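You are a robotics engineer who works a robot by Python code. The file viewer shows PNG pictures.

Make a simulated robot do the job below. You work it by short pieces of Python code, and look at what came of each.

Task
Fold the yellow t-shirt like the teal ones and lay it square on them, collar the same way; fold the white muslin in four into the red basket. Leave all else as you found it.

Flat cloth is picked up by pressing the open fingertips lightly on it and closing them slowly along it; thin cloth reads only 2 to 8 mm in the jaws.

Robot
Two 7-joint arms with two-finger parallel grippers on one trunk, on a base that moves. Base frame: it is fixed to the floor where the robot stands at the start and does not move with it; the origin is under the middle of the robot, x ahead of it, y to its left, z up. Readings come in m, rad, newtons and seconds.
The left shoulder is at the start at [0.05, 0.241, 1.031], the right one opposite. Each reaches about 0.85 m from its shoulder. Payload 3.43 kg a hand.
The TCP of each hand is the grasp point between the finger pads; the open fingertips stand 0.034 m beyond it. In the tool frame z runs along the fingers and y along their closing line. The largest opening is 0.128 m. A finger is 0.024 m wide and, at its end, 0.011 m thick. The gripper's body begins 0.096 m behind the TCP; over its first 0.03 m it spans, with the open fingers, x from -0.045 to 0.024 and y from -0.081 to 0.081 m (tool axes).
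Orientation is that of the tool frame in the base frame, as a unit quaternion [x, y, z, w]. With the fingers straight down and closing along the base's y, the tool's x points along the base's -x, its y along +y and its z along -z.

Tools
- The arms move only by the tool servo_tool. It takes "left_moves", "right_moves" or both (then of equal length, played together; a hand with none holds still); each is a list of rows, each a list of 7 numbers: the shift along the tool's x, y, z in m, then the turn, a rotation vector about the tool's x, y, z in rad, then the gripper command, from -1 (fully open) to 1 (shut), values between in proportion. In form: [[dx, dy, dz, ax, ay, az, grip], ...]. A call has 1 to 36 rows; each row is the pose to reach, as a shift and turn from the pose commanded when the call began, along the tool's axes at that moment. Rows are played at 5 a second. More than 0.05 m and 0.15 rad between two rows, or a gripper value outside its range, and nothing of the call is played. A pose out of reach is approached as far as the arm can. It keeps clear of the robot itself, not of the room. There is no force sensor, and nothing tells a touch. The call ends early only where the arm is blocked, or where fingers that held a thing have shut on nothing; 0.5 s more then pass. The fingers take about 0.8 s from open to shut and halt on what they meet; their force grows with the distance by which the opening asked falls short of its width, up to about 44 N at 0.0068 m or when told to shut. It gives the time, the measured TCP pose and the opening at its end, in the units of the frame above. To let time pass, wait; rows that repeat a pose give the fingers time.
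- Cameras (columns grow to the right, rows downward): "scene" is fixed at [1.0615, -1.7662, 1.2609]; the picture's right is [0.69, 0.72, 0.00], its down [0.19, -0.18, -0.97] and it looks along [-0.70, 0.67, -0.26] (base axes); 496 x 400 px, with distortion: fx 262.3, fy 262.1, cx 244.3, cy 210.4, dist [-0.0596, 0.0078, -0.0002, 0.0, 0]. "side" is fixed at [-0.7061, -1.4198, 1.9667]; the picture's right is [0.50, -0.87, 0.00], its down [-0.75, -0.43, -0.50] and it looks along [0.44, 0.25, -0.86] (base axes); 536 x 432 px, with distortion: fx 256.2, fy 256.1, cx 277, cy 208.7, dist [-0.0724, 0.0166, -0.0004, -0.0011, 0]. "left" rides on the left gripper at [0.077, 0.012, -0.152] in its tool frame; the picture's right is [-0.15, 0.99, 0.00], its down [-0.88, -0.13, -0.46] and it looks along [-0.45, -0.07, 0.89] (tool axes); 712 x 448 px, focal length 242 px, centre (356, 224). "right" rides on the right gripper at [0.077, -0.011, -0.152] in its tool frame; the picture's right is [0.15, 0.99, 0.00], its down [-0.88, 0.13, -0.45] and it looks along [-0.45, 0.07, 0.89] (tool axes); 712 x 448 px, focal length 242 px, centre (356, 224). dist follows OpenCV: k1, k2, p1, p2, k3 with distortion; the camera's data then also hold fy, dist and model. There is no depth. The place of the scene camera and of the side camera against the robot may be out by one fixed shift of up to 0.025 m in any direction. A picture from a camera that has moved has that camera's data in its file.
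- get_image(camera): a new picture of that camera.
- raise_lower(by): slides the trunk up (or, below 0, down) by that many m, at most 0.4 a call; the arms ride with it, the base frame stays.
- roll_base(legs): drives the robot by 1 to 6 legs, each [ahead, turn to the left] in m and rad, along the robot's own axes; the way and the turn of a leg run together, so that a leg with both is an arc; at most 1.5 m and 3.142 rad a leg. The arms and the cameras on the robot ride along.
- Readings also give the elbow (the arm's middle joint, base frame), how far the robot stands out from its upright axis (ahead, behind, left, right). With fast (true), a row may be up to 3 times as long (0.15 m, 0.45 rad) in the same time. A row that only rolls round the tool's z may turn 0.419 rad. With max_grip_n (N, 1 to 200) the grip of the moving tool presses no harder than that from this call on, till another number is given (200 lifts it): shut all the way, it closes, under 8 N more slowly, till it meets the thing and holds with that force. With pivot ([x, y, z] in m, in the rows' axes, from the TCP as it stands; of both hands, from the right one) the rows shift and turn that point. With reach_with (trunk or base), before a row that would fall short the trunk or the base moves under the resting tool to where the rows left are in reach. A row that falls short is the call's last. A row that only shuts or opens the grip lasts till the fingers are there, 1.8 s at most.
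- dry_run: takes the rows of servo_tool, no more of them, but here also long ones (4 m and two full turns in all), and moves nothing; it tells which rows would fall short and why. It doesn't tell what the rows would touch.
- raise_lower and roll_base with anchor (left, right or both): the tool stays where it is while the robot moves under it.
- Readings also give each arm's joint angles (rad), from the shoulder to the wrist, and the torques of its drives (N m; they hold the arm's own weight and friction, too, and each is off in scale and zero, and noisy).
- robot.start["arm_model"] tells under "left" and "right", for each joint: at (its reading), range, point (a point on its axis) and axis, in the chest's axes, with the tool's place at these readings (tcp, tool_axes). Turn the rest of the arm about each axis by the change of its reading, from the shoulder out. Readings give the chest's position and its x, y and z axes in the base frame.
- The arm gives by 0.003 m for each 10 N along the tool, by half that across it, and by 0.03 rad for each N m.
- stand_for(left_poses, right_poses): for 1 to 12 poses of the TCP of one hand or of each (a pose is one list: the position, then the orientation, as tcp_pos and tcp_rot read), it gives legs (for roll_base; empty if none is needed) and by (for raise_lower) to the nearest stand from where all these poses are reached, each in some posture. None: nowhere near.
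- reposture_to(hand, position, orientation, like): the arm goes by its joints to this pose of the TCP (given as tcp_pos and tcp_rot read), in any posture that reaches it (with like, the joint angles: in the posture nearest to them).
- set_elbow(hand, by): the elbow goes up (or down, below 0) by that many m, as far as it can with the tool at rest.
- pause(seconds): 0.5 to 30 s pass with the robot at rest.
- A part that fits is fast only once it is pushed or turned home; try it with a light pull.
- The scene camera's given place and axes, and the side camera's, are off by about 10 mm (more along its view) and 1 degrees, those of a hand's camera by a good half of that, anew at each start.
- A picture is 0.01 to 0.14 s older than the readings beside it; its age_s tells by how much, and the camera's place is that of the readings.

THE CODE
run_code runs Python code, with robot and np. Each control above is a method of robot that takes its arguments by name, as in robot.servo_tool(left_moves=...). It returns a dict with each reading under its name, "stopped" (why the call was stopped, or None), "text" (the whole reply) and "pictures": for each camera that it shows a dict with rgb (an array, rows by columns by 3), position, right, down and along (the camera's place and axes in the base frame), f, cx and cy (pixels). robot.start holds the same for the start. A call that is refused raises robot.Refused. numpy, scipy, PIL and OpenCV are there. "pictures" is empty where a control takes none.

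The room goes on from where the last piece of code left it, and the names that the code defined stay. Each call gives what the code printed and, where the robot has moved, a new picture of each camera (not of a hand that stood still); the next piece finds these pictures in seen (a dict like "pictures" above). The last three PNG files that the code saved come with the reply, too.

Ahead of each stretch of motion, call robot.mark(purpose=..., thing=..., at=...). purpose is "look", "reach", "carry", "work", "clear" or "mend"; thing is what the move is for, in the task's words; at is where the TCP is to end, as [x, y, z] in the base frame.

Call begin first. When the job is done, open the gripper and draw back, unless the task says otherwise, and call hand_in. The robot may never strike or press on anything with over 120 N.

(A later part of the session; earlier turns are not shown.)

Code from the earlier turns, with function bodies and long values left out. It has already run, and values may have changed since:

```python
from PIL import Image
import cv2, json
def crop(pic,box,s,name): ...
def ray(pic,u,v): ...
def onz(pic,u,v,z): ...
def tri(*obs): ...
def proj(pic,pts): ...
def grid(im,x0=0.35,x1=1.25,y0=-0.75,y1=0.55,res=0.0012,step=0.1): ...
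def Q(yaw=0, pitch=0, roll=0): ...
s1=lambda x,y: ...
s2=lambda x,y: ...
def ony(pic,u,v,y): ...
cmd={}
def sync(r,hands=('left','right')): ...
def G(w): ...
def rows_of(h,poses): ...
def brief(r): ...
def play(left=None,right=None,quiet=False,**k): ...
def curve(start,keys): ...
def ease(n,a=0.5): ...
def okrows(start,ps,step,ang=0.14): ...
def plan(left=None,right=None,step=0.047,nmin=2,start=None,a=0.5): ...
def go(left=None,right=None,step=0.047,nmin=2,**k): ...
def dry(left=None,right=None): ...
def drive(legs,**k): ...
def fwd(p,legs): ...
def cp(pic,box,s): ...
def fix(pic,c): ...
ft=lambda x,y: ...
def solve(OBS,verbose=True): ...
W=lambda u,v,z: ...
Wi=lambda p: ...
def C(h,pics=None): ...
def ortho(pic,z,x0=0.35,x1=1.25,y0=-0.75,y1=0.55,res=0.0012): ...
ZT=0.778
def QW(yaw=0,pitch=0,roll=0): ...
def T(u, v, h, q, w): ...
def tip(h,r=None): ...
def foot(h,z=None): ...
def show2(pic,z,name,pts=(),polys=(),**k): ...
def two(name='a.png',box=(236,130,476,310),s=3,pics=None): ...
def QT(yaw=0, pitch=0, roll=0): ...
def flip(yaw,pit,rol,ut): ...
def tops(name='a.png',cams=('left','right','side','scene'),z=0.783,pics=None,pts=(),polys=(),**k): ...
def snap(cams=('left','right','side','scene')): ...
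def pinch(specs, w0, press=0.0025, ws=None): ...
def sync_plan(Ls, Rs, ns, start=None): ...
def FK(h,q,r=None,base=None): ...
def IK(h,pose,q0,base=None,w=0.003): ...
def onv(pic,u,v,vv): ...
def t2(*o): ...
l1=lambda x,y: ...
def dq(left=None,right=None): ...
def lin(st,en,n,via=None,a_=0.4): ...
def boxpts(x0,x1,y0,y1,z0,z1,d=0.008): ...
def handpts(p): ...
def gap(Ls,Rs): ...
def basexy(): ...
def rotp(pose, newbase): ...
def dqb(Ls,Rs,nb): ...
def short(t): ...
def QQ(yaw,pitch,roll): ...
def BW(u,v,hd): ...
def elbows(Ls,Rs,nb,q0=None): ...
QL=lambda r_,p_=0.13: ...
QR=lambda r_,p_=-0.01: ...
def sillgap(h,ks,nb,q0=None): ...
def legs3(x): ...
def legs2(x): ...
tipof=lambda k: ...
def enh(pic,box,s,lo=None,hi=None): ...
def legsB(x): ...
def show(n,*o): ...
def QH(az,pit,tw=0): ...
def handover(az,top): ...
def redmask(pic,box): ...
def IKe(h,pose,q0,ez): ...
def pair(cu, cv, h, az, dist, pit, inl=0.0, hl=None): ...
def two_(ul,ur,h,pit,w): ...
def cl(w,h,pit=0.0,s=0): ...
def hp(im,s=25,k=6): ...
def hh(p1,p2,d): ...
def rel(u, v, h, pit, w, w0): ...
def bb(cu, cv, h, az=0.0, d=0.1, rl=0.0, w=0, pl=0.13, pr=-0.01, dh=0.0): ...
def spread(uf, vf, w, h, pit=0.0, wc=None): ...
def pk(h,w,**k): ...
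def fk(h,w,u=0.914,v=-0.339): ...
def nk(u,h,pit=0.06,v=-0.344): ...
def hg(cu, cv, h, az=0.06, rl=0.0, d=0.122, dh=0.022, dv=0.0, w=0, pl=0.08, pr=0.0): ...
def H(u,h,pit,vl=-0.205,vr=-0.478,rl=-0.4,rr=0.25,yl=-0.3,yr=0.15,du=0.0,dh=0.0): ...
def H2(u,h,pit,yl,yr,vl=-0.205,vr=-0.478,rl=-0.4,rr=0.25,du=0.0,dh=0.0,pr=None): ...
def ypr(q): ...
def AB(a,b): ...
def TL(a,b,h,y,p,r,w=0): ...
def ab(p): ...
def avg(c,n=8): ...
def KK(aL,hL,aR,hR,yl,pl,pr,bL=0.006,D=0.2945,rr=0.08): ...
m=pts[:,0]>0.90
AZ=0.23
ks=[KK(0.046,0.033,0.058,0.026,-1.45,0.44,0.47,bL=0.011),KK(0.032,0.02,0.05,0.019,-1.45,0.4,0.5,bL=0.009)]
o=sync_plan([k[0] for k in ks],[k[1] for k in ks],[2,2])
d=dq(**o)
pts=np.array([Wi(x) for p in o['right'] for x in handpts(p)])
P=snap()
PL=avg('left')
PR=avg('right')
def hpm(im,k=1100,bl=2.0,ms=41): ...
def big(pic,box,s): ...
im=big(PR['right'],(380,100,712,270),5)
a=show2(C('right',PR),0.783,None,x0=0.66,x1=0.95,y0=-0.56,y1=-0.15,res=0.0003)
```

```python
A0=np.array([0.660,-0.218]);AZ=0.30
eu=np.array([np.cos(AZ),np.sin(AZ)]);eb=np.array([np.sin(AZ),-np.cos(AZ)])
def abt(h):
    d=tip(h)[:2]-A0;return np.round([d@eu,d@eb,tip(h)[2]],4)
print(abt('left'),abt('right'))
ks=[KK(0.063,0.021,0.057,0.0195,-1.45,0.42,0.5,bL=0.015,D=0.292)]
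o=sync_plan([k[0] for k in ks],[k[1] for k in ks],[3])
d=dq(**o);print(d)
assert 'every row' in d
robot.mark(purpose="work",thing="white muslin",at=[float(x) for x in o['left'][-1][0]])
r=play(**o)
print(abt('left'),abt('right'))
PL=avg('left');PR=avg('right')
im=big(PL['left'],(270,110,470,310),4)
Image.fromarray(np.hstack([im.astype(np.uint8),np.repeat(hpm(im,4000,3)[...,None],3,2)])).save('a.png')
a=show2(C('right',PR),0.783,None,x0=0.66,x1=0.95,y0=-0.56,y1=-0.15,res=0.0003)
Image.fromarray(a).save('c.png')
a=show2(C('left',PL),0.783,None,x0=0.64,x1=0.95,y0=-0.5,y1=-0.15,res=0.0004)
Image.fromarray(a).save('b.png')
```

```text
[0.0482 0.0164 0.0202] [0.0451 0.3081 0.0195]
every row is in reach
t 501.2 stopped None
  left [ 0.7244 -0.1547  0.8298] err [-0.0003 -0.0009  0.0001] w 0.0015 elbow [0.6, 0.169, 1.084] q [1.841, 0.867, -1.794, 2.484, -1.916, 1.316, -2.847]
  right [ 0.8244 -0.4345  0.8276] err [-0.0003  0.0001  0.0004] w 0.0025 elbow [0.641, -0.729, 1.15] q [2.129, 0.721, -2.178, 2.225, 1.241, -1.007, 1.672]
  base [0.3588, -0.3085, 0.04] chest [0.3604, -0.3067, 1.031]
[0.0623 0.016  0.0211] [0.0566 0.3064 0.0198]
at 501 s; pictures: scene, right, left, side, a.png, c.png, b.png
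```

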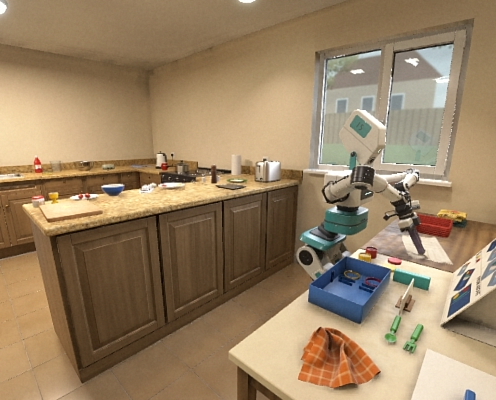

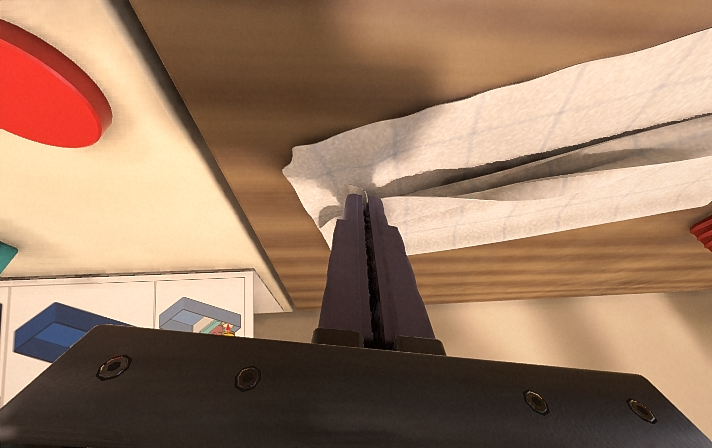

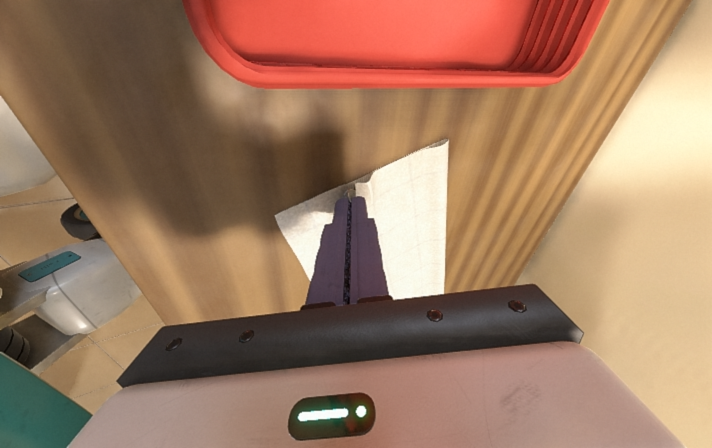

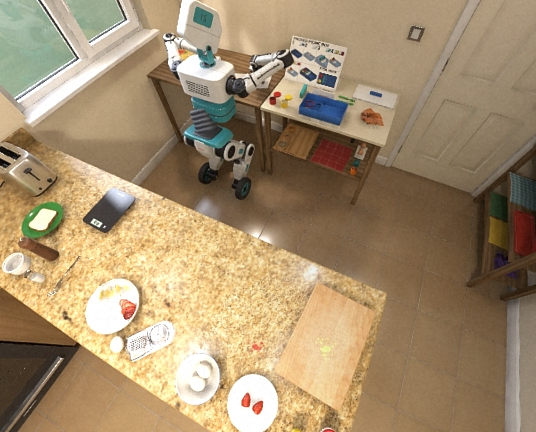

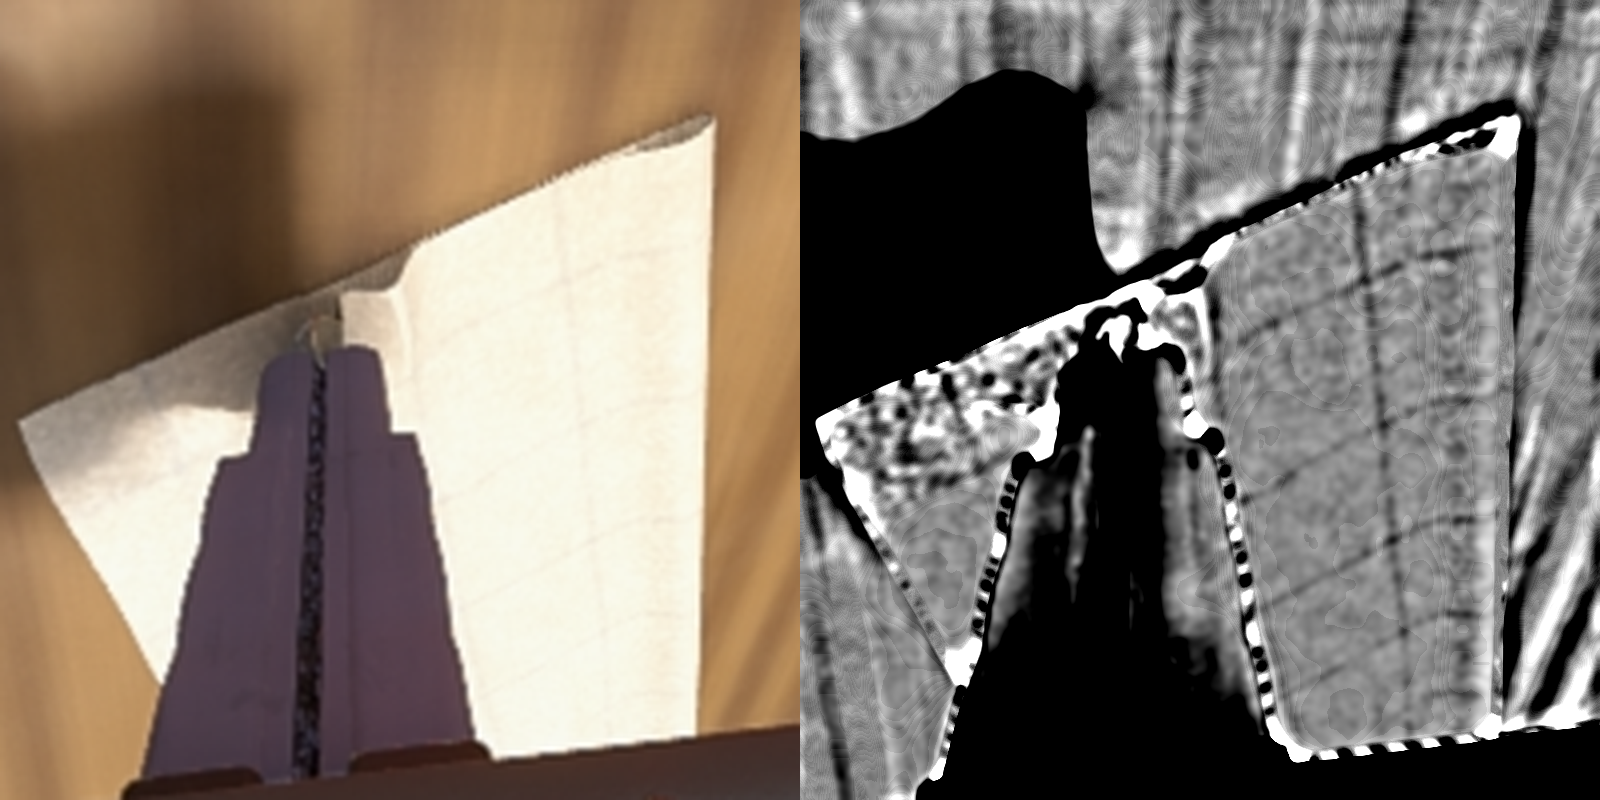

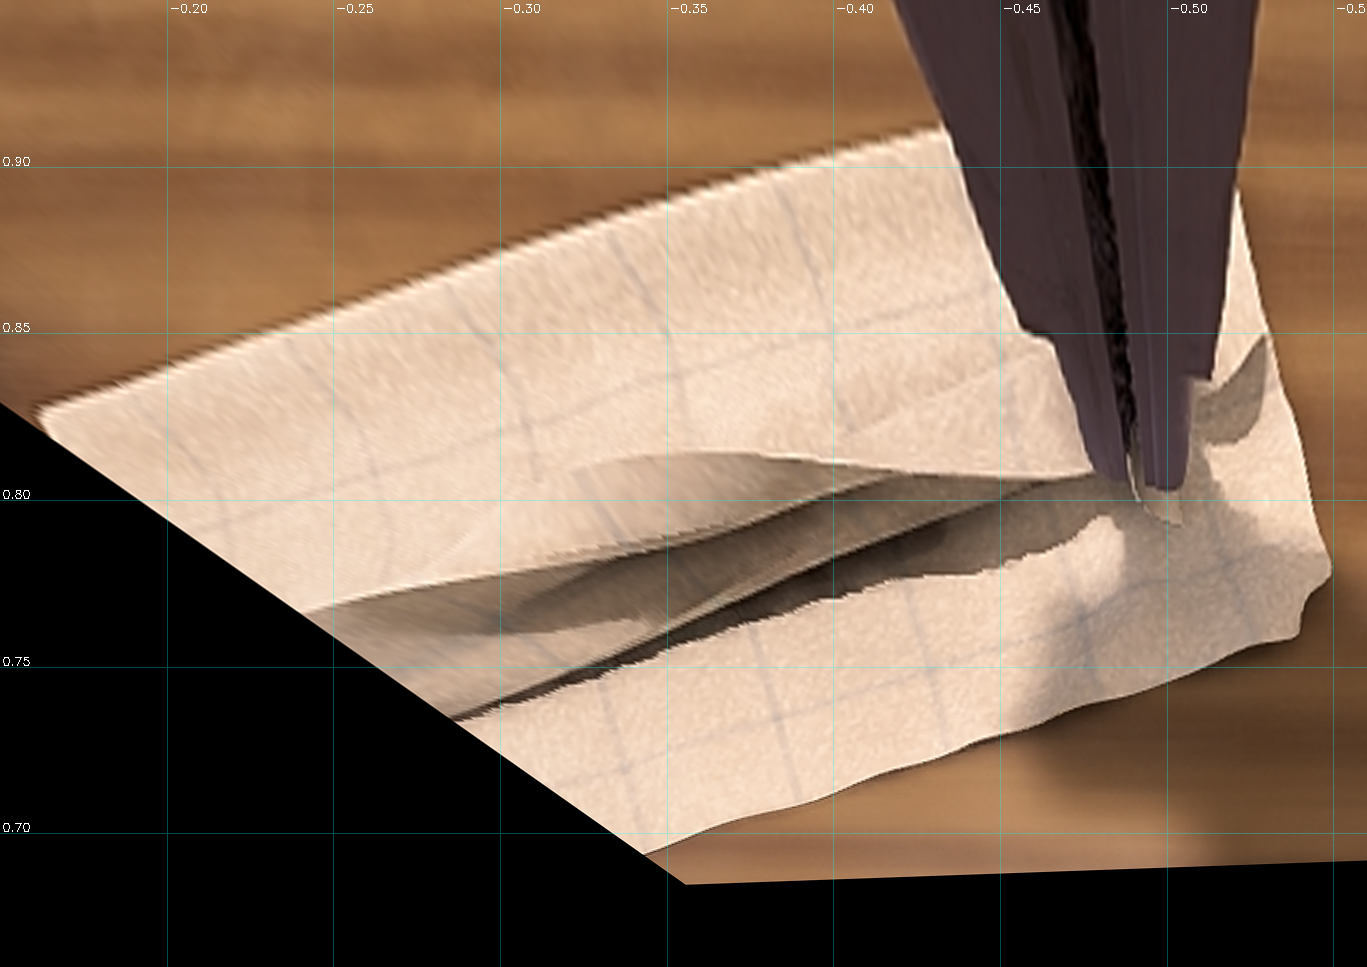

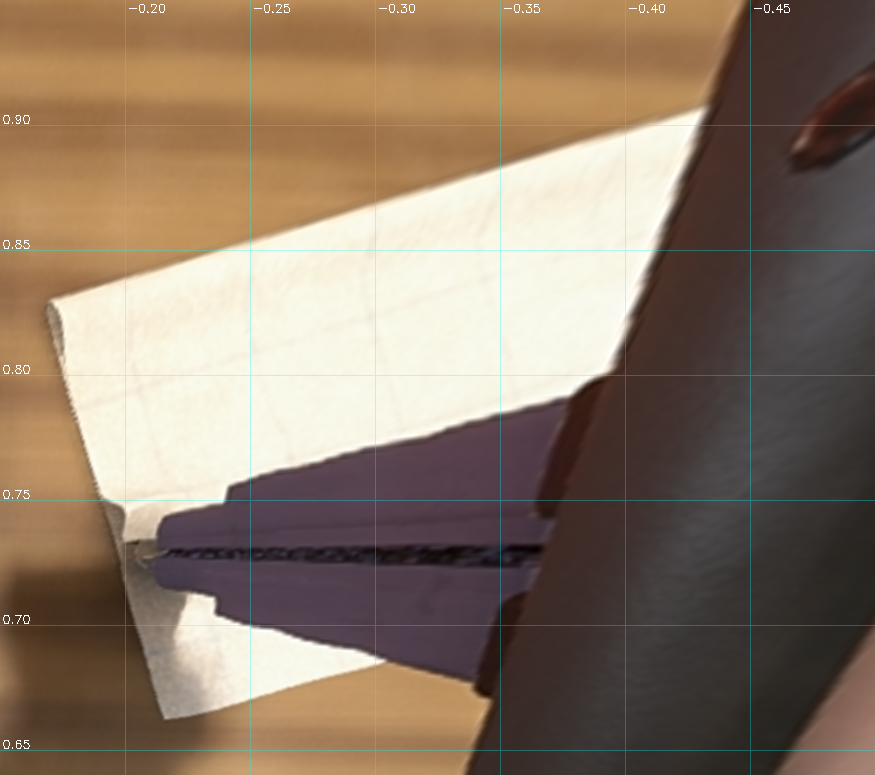

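```python
def K2(aL,hL,aR,hR,yl,pl,pr,bL=0.012,D=0.2925,rr=0.08,yr=0.05):
    db=np.sqrt(D**2-(aL-aR)**2-(hL-hR)**2)
    return TL(aL,bL,hL,yl,pl,-0.15),TL(aR,bL+db,hR,yr,pr,rr)
ks=[K2(0.095,0.066,0.10,0.058,-1.35,0.5,0.45,bL=0.014),K2(0.15,0.115,0.16,0.108,-1.15,0.55,0.38),K2(0.185,0.134,0.203,0.117,-1.0,0.5,0.33),K2(0.138,0.12,0.15,0.094,-1.12,0.55,0.4),K2(0.098,0.081,0.106,0.06,-1.25,0.55,0.45),K2(0.067,0.047,0.068,0.032,-1.3,0.48,0.45)]
o=sync_plan([k[0] for k in ks],[k[1] for k in ks],[2,3,3,3,3,3])
d=dq(**o);print(d,gap(o['left'],o['right']).min())
pts=np.array([Wi(x) for p in o['right'] for x in handpts(p)])
m=pts[:,0]>0.90;print(pts[m,1].min(),pts[:,1].min())
assert pts[m,1].min()>-0.59 and 'every row' in d
robot.mark(purpose="mend",thing="white muslin",at=[float(x) for x in o['left'][-1][0]])
r=play(**o)
print(abt('left'),abt('right'))
def look(x0=0.64,x1=0.96,y0=-0.57,y1=-0.14):
    global PL,PR
    PL=avg('left');PR=avg('right')
    Image.fromarray(show2(C('right',PR),0.783,None,x0=x0,x1=x1,y0=y0,y1=y1,res=0.00035)).save('c.png')
    Image.fromarray(show2(C('left',PL),0.783,None,x0=x0,x1=x1,y0=y0,y1=y1,res=0.00035)).save('b.png')
look()
```

```text
every row is in reach 0.186
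-0.5508714968120676 -0.5826578680399623
t 505.2 stopped None
  left [ 0.727  -0.1507  0.8547] err [ 0.0015 -0.0009 -0.0001] w 0.0015 elbow [0.593, 0.171, 1.096] q [1.901, 0.881, -1.756, 2.51, -1.883, 1.353, -2.688]
  right [ 0.8355 -0.4281  0.8411] err [ 0.0001 -0.0002  0.0006] w 0.0023 elbow [0.642, -0.717, 1.163] q [2.169, 0.674, -2.171, 2.136, 1.403, -0.997, 1.417]
  base [0.3588, -0.3085, 0.04] chest [0.3604, -0.3066, 1.03]
[0.0679 0.0134 0.0468] [0.0679 0.3043 0.0325]
at 505 s; pictures: scene, right, left, side, c.png, b.png
```

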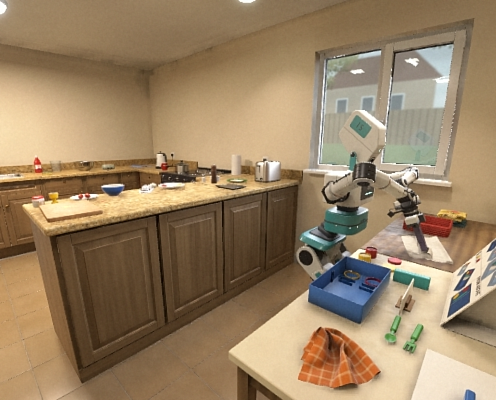

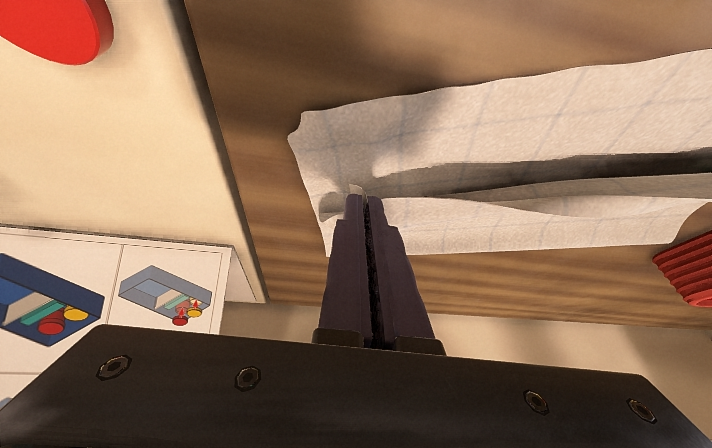

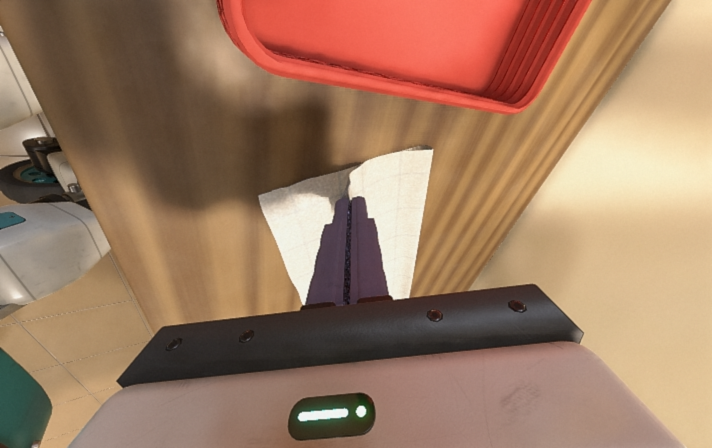

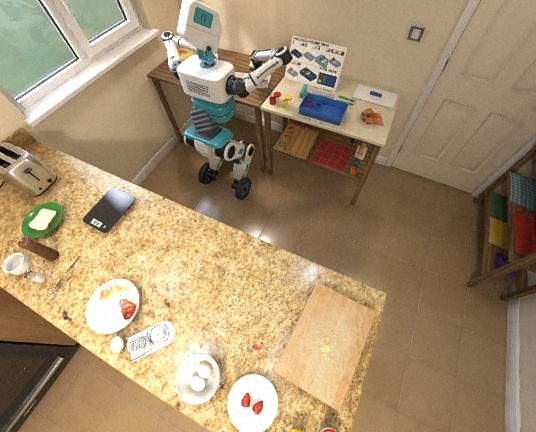

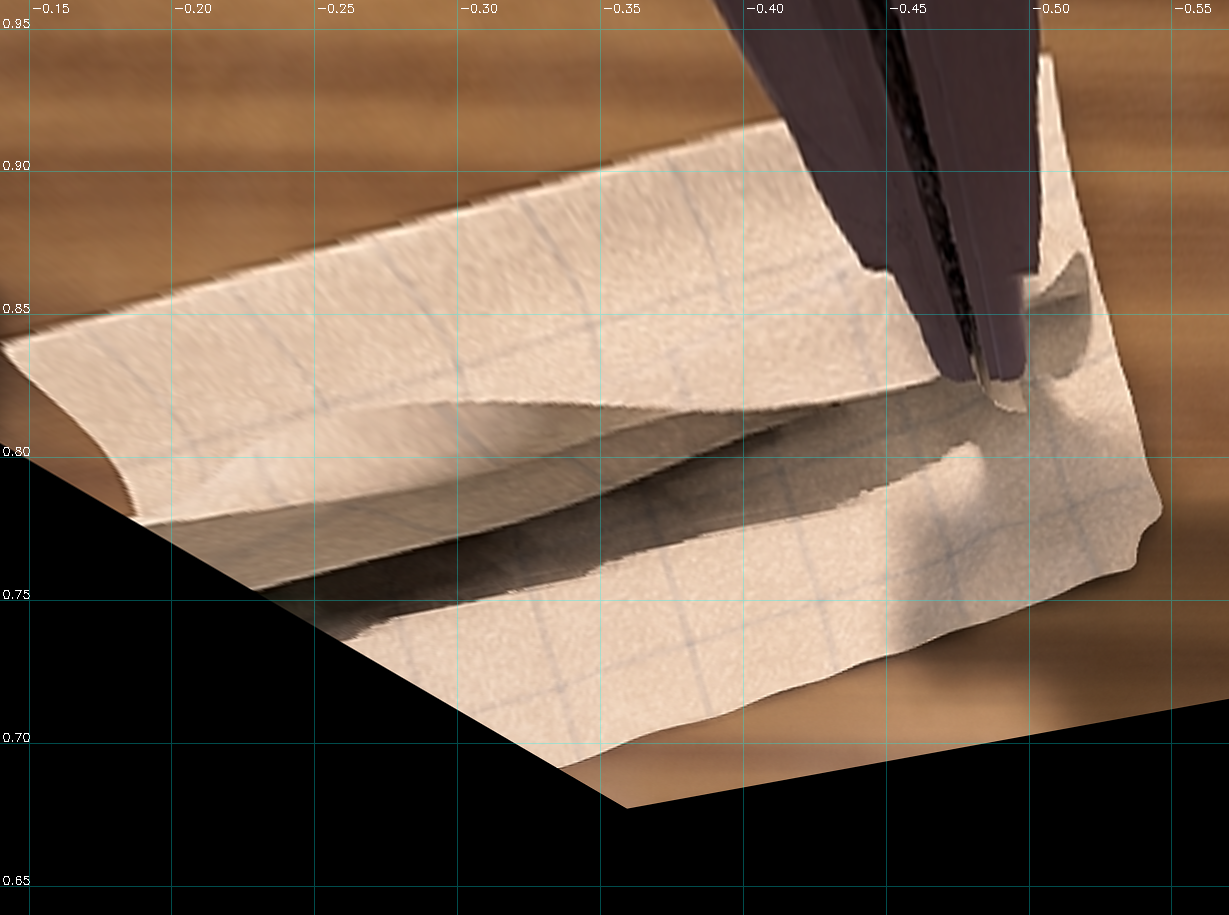

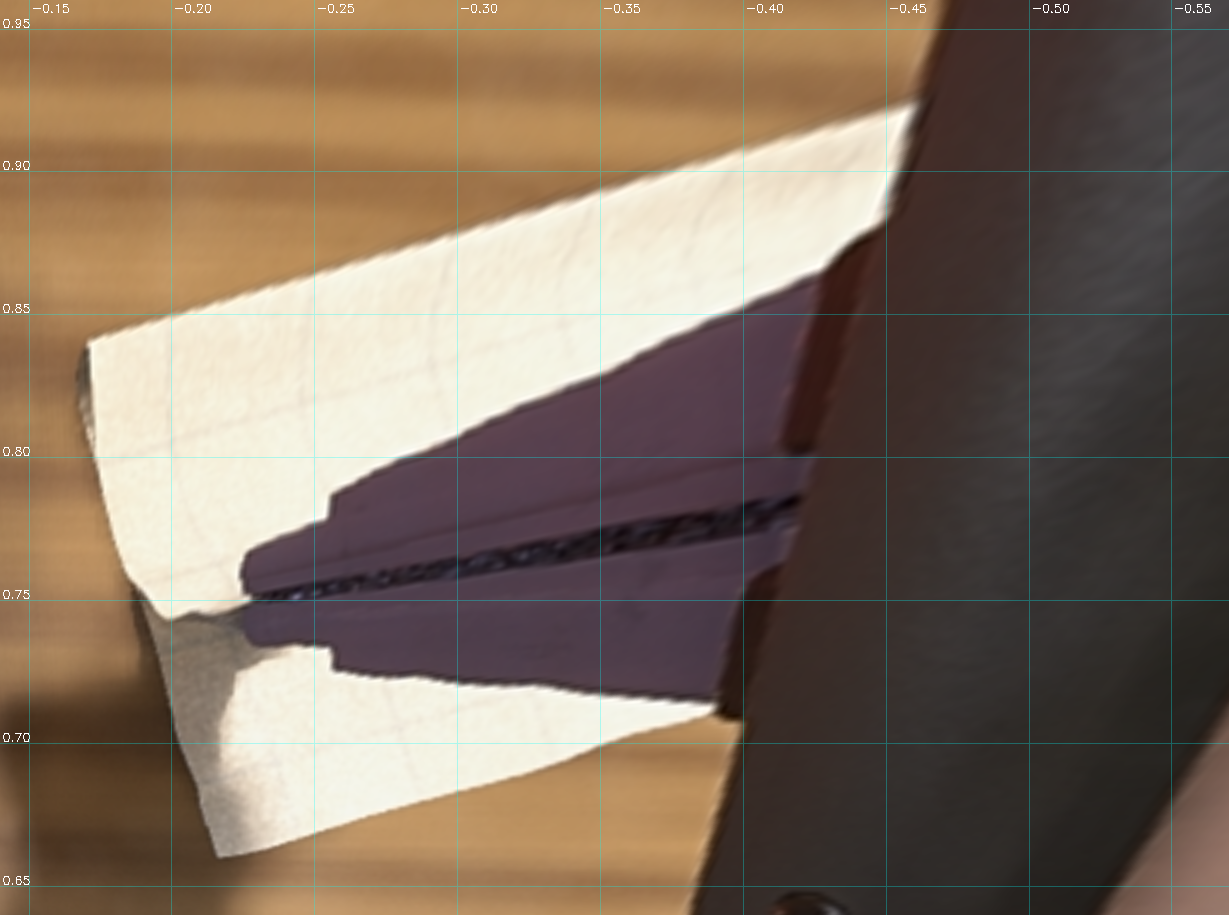

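```python
Lk=[TL(0.060,0.0125,0.041,-1.3,0.48,-0.15,0.008),TL(0.045,0.0125,0.038,-1.3,0.48,-0.15,0.03),TL(0.03,0.015,0.06,-1.2,0.42,-0.15,0.04),TL(0.02,0.03,0.11,-0.9,0.25,-0.15,0.04)]
Rk=[TL(0.064,0.3045,0.029,0.05,0.45,0.08,0.008),TL(0.06,0.306,0.029,0.05,0.45,0.08,0.03),TL(0.056,0.306,0.055,0.05,0.4,0.08,0.04),TL(0.08,0.295,0.11,0.05,0.2,0.05,0.04)]
o=sync_plan(Lk,Rk,[3,3,2,3])
d=dq(**o);print(d,gap(o['left'],o['right']).min())
assert 'every row' in d
robot.mark(purpose="clear",thing="white muslin",at=[float(x) for x in o['left'][-1][0]])
r=play(**o)
look()
```

```text
left hand would fall short: row 2, 3, 4, 5, 6, 7, 8 (row 2: joint 4 at its end (1 is at the shoulder); short by 0.005 m and 0.0 rad; another posture of the arm reaches the last pose; with reach_with the robot looks for a place from which the rows are in reach) 0.165
Traceback (most recent call last):
  File "code246", line 5, in <module>
    assert 'every row' in d
           ^^^^^^^^^^^^^^^^
AssertionError
at 505 s; pictures: scene, side
```

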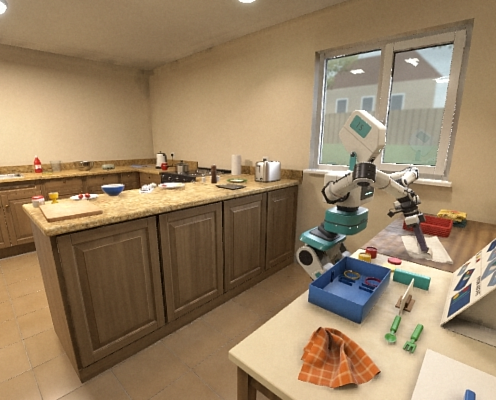

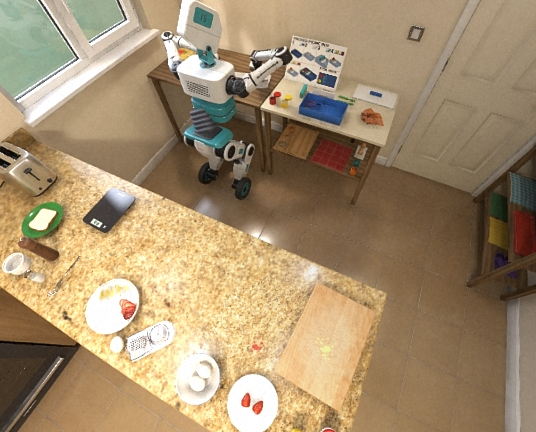

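```python
Lk=[TL(0.063,0.0125,0.043,-1.3,0.43,-0.15,0.012),TL(0.047,0.0125,0.039,-1.3,0.37,-0.15,0.03),TL(0.032,0.015,0.06,-1.2,0.27,-0.15,0.04),TL(0.025,0.03,0.11,-0.9,0.1,-0.15,0.04)]
Rk=[TL(0.065,0.3045,0.03,0.05,0.45,0.08,0.012),TL(0.06,0.306,0.029,0.05,0.45,0.08,0.03),TL(0.056,0.306,0.055,0.05,0.4,0.08,0.04),TL(0.08,0.295,0.11,0.05,0.2,0.05,0.04)]
o=sync_plan(Lk,Rk,[3,3,2,3])
d=dq(**o);print(d,gap(o['left'],o['right']).min())
assert 'every row' in d
robot.mark(purpose="clear",thing="white muslin",at=[float(x) for x in o['left'][-1][0]])
r=play(**o)
look()
```

```text
every row is in reach 0.152
t 507.9 stopped None
  left [ 0.7053 -0.1809  0.9212] err [-0.     -0.0004 -0.0003] w 0.0401 elbow [0.609, 0.144, 1.131] q [2.002, 0.757, -1.585, 2.185, -1.234, 1.463, -2.56]
  right [ 0.8513 -0.4141  0.9218] err [ 0.0001 -0.0005  0.0005] w 0.0403 elbow [0.65, -0.683, 1.188] q [2.213, 0.552, -2.012, 1.751, 1.948, -1.279, 0.984]
  base [0.3588, -0.3085, 0.04] chest [0.3604, -0.3067, 1.0308]
at 508 s; pictures: scene, right, left, side, c.png, b.png
```

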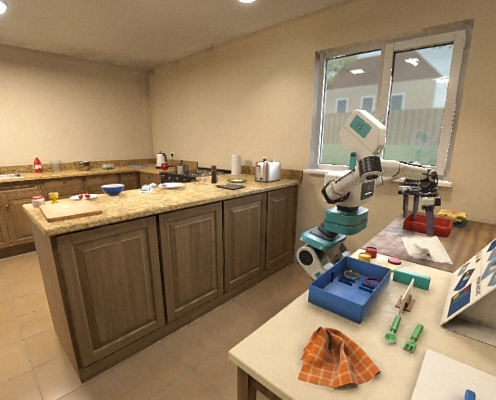

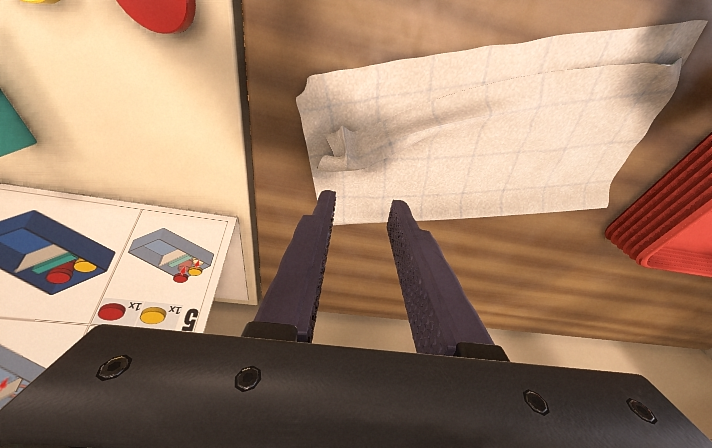

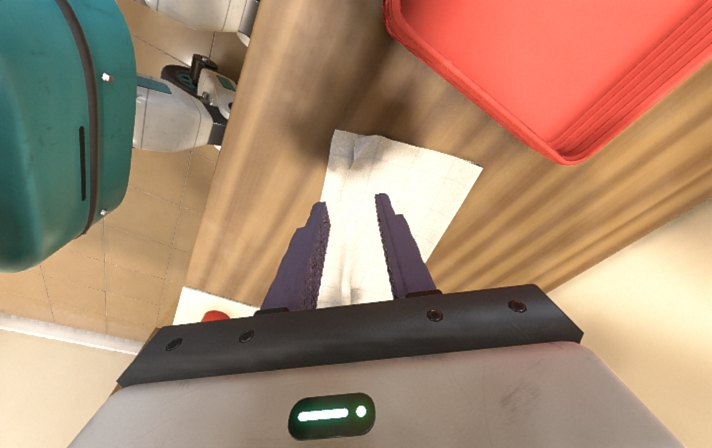

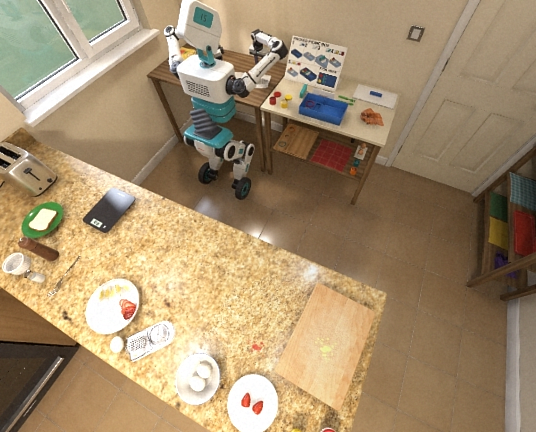

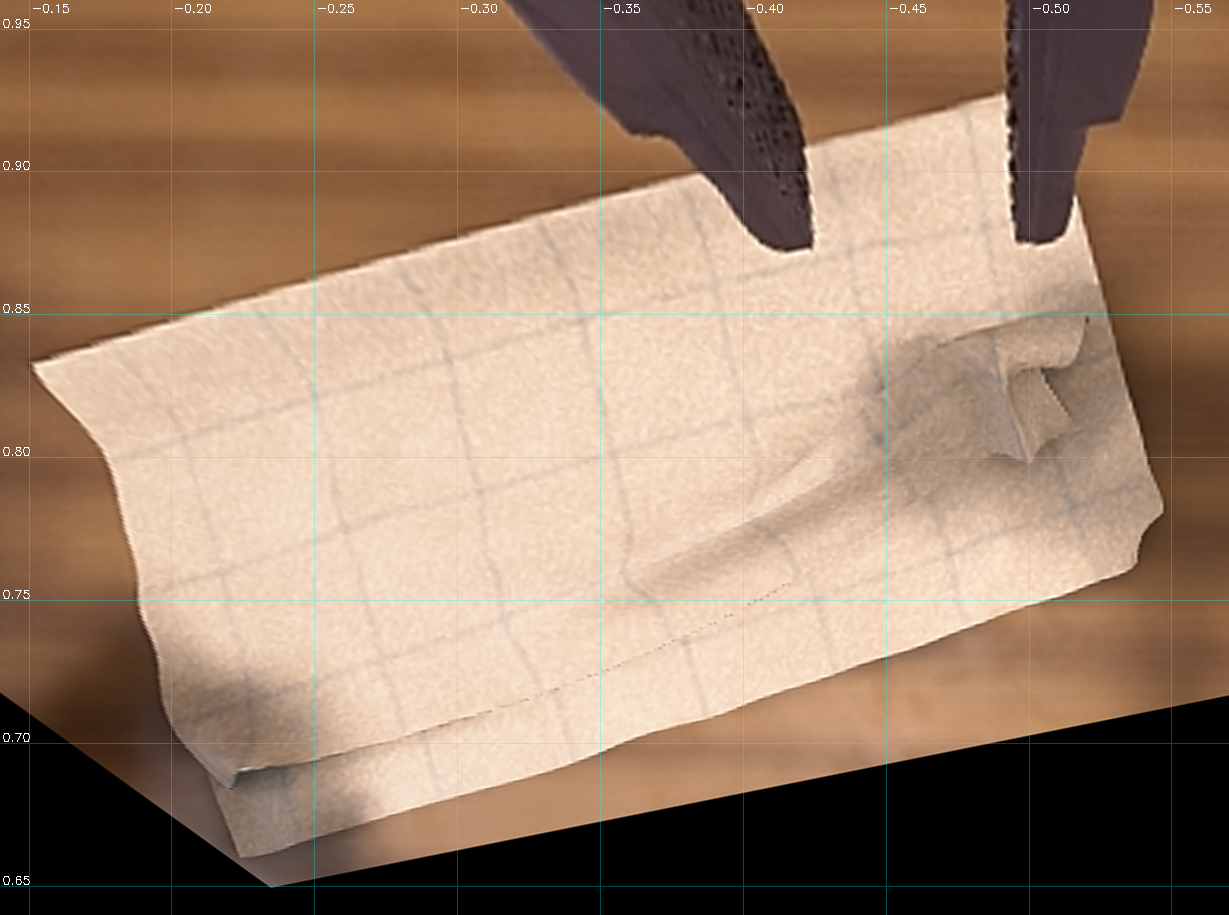

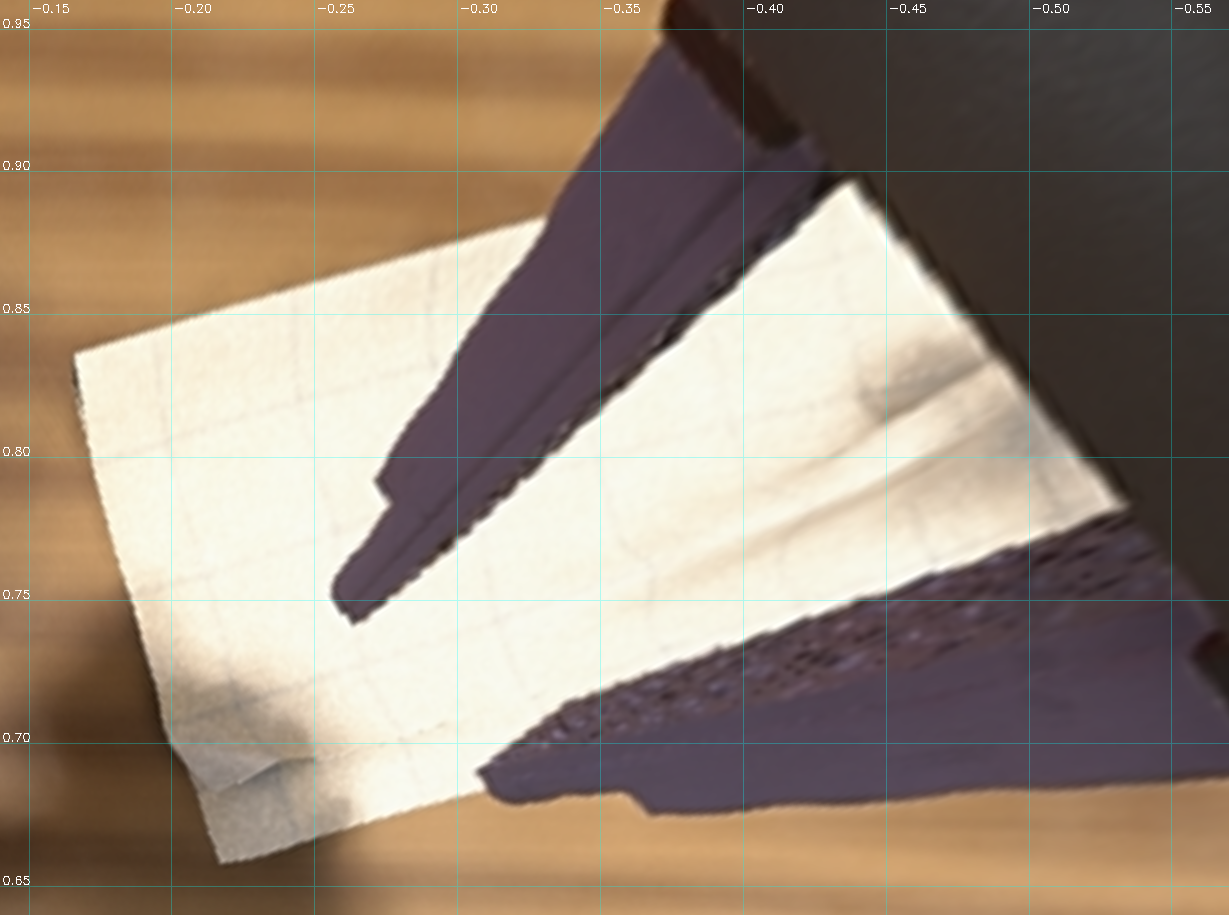

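```python
im=big(PR['right'],(290,60,460,230),6)
Image.fromarray(np.hstack([np.clip((im-60)*1.45,0,255).astype(np.uint8)])).save('a.png')
Image.fromarray(hpm(im,1500,3,61)).save('b.png')
Ps=avg('scene')
a=big(Ps['scene'],(398,222,462,272),14).astype(np.uint8)
Image.fromarray(a).save('c.png')
```

```text
at 508 s; pictures: a.png, b.png, c.png
```

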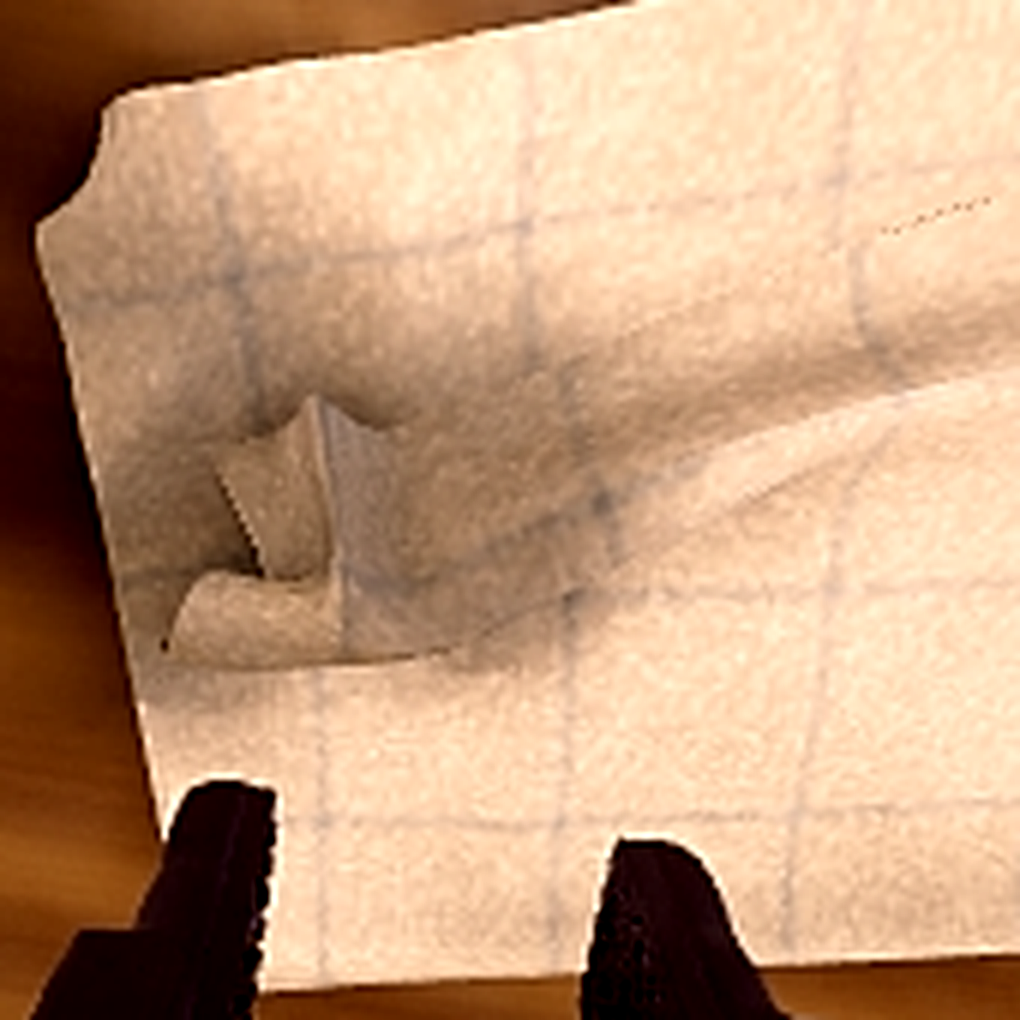

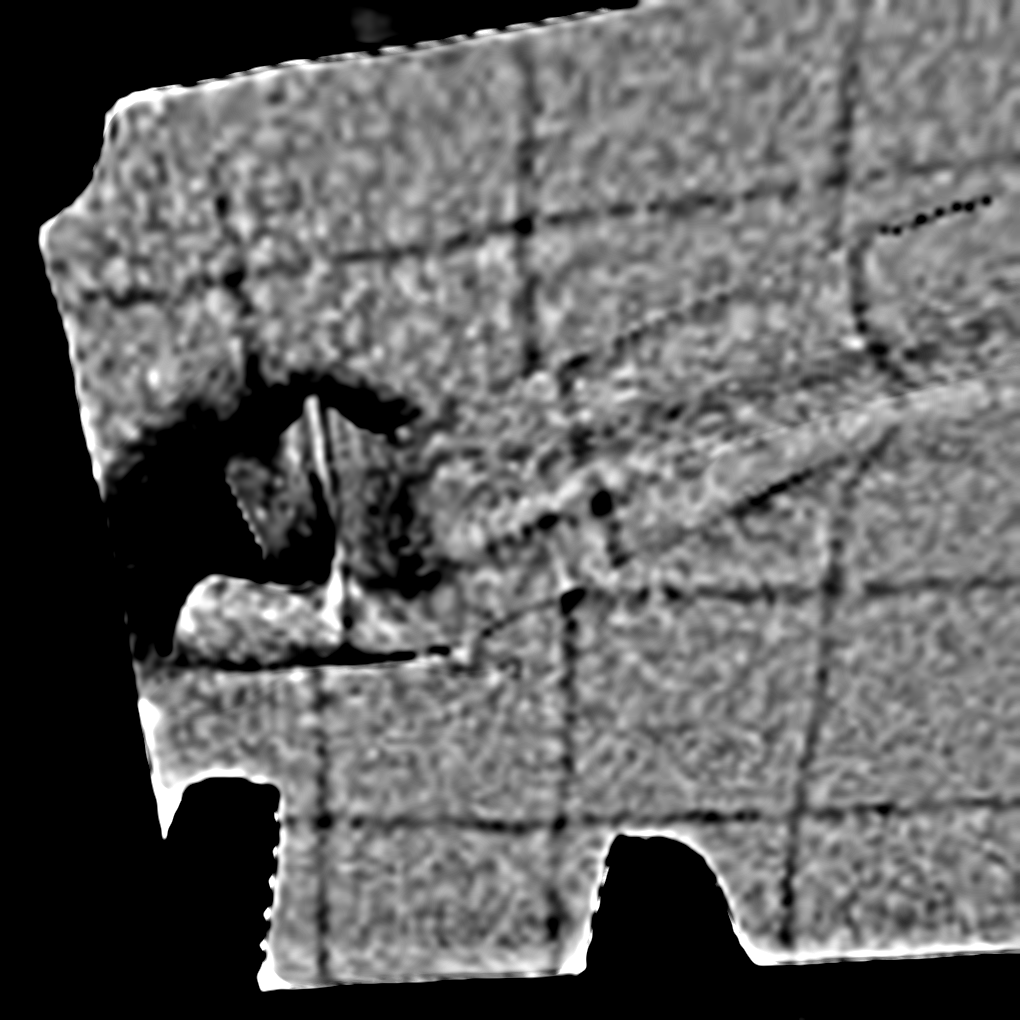

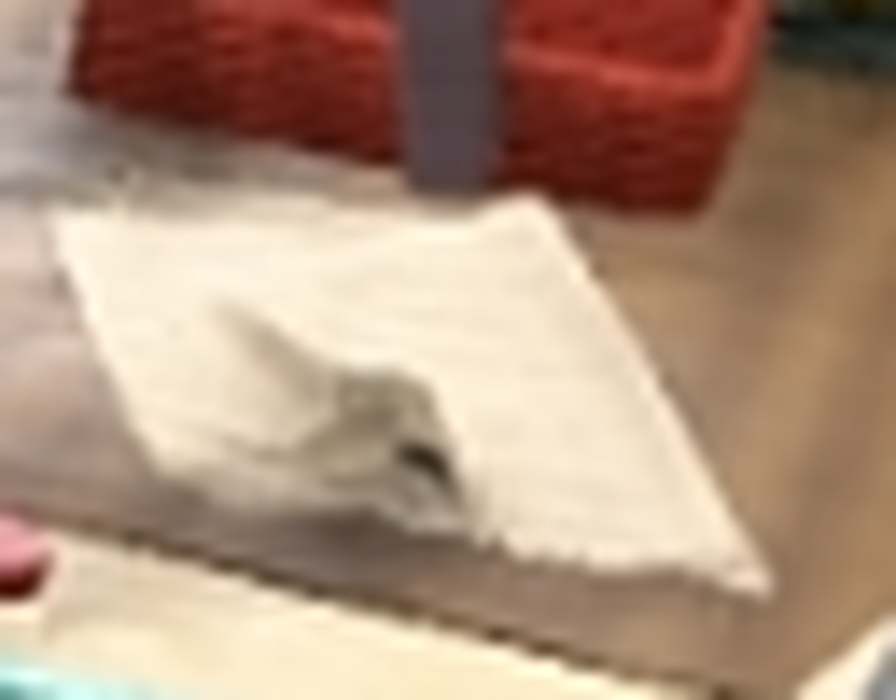

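```python
def ab(p):
    d=Wi(p)[:2]-A0;return np.round([d@eu,d@eb],4)
cr=C('right',PR);print(np.round(Wi(np.array(cr['position'])),3))
f=cp(cr,(290,60,460,230),6)
for n,px in (('peak',(315,400)),('rear',(340,580)),('corner',(215,455)),('rflank',(395,430)),('archfar',(340,665)),('l221',(322,822)),('lowB',(120,95)),('low27',(235,275))):
    print(n,[ab(onz(*f(*px),ZT+h)).tolist() for h in (0.005,0.012,0.02)])
cs=C('scene',Ps);g=cp(cs,(398,222,462,272),14)
def proj(pic,p):
    d=np.array(p)-pic['position'];return pic['cx']+pic['f']*(d@pic['right'])/(d@pic['along']),pic['cy']+pic['f']*(d@pic['down'])/(d@pic['along'])
for px,ps in (((315,400),(290,440)),((340,580),(370,368)),((215,455),(330,490))):
    try:
        x=t2(f(*px),g(*ps));print(x)
    except Exception as e: print(e)
```

```text
[ 0.721 -0.503  1.036]
peak [[0.0492, 0.3102], [0.0471, 0.3097], [0.0447, 0.309]]
rear [[0.0811, 0.3101], [0.0782, 0.3095], [0.0748, 0.3089]]
corner [[0.0565, 0.3286], [0.0542, 0.3275], [0.0516, 0.3263]]
rflank [[0.0555, 0.2973], [0.0533, 0.2971], [0.0507, 0.2969]]
archfar [[0.0979, 0.3122], [0.0944, 0.3116], [0.0905, 0.3109]]
l221 [[0.1322, 0.3203], [0.1278, 0.3195], [0.1228, 0.3185]]
lowB [[0.0025, 0.333], [0.0017, 0.3318], [0.0008, 0.3305]]
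low27 [[0.0287, 0.3202], [0.0272, 0.3194], [0.0254, 0.3185]]
(array([ 0.7942, -0.5004,  0.0107]), array([0.0026, 0.0026]))
(array([ 0.8119, -0.4926,  0.0391]), array([0.0025, 0.0025]))
(array([ 0.8095, -0.5158,  0.0023]), array([0.0025, 0.0025]))
at 508 s; pictures: none, as the robot has not moved
```

```python
Rk=[TL(0.06,0.307,0.05,0.25,0.15,0.0,0.034),TL(0.057,0.3097,0.0078,0.3,0.1,0.0,0.034)]
o=sync_plan(None,Rk,[3,4])
o['right']+=[TL(0.057,0.3097,0.0078,0.3,0.1,0.0,w) for w in (0.02,0.01,0)]
d=dq(**o);print(d,gap([cmd['left']]*len(o['right']),o['right']).min())
assert 'every row' in d
robot.mark(purpose="mend",thing="white muslin",at=[float(x) for x in o['right'][-1][0]])
r=play(**o)
w=r['right_opening'] if 'right_opening' in r else None
print([k for k in r.keys()])
```

```text
every row is in reach 0.149
t 516.0 stopped None
  left [ 0.7052 -0.1808  0.9208] err [-0.0001 -0.0003 -0.0007] w 0.0401 elbow [0.609, 0.144, 1.131] q [2.0, 0.757, -1.587, 2.189, -1.239, 1.459, -2.56]
  right [ 0.8383 -0.4352  0.8199] err [-0.0001 -0.0014  0.0003] w 0.0021 elbow [0.673, -0.687, 1.144] q [2.035, 0.569, -2.093, 1.805, 1.815, -1.196, 0.77]
  base [0.3588, -0.3085, 0.04] chest [0.3604, -0.3066, 1.0315]
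['stopped', 'text', 't', 'left_tcp_pos', 'left_tcp_rot', 'left_gripper_width', 'left_joint angles', 'left_joint torques', 'left_elbow', 'right_tcp_pos', 'right_tcp_rot', 'right_gripper_width', 'right_joint angles', 'right_joint torques', 'right_elbow', "right joints allow a turn about the tool's z of", 'trunk travel left (down, up)', 'robot x, y, heading', 'stands out', 'chest position', 'chest axes', 'pictures']
at 516 s; pictures: scene, right, side
```

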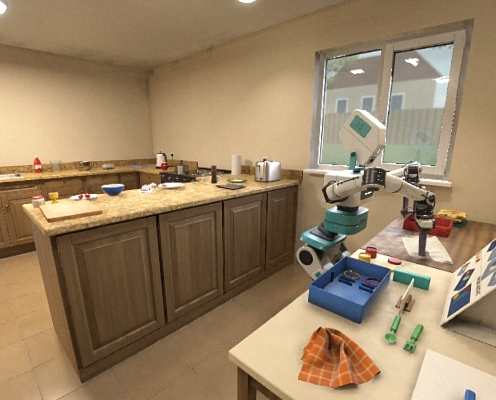

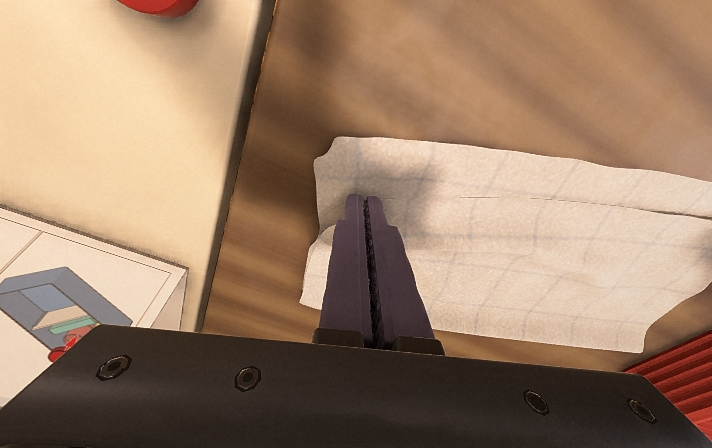

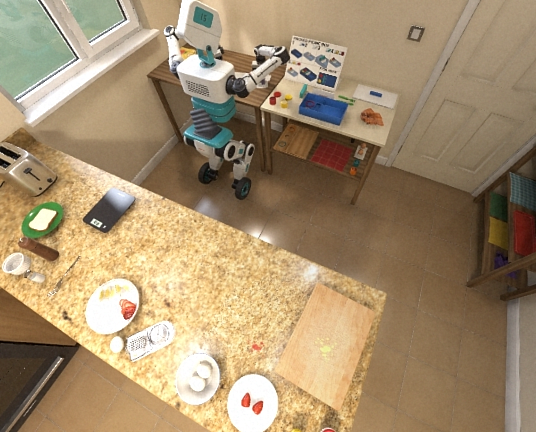

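```python
Rk=[TL(0.042,0.311,0.012,0.3,0.14,0.0,0),TL(0.026,0.312,0.012,0.3,0.16,0.0,0),TL(0.026,0.312,0.012,0.3,0.16,0.0,0.03),TL(0.028,0.312,0.025,0.3,0.14,0.0,0.036),TL(0.07,0.30,0.10,0.3,0.05,0.0,0.04)]
o=sync_plan(None,Rk,[2,2,3,2,3])
d=dq(**o);print(d,gap([cmd['left']]*len(o['right']),o['right']).min())
assert 'every row' in d
robot.mark(purpose="mend",thing="white muslin",at=[float(x) for x in Rk[1][0]])
r=play(**o)
look()
print(r["right joints allow a turn about the tool's z of"])
```

```text
every row is in reach 0.153
t 519.6 stopped None
  left [ 0.7052 -0.1809  0.9207] err [-0.0001 -0.0004 -0.0008] w 0.0401 elbow [0.609, 0.144, 1.131] q [2.002, 0.757, -1.587, 2.189, -1.237, 1.461, -2.56]
  right [ 0.8482 -0.4198  0.9118] err [-0.0004  0.0001 -0.0002] w 0.0391 elbow [0.666, -0.665, 1.179] q [2.15, 0.49, -2.002, 1.616, 2.033, -1.408, 0.646]
  base [0.3588, -0.3085, 0.04] chest [0.3604, -0.3066, 1.0313]
Traceback (most recent call last):
  File "code251", line 7, in <module>
    look()
    ~~~~^^
  File "code245", line 16, in look
    Image.fromarray(show2(C('right',PR),0.783,None,x0=x0,x1=x1,y0=y0,y1=y1,res=0.00035)).save('c.png')
                    ~~~~~^^^^^^^^^^^^^^^^^^^^^^^^^^^^^^^^^^^^^^^^^^^^^^^^^^^^^^^^^^^^^^
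  File "code16", line 20, in show2
    im=grid(ortho(pic,z,**k),step=step,**k)
            ~~~~~^^^^^^^^^^^
  File "code12", line 12, in ortho
    m=uv.reshape(X.shape+(2,)).astype(np.float32)
      ~~~~~~~~~~^^^^^^^^^^^^^^
ValueError: cannot reshape array of size 1124535 into shape (915,1229,2)
at 520 s; pictures: scene, right, side
```

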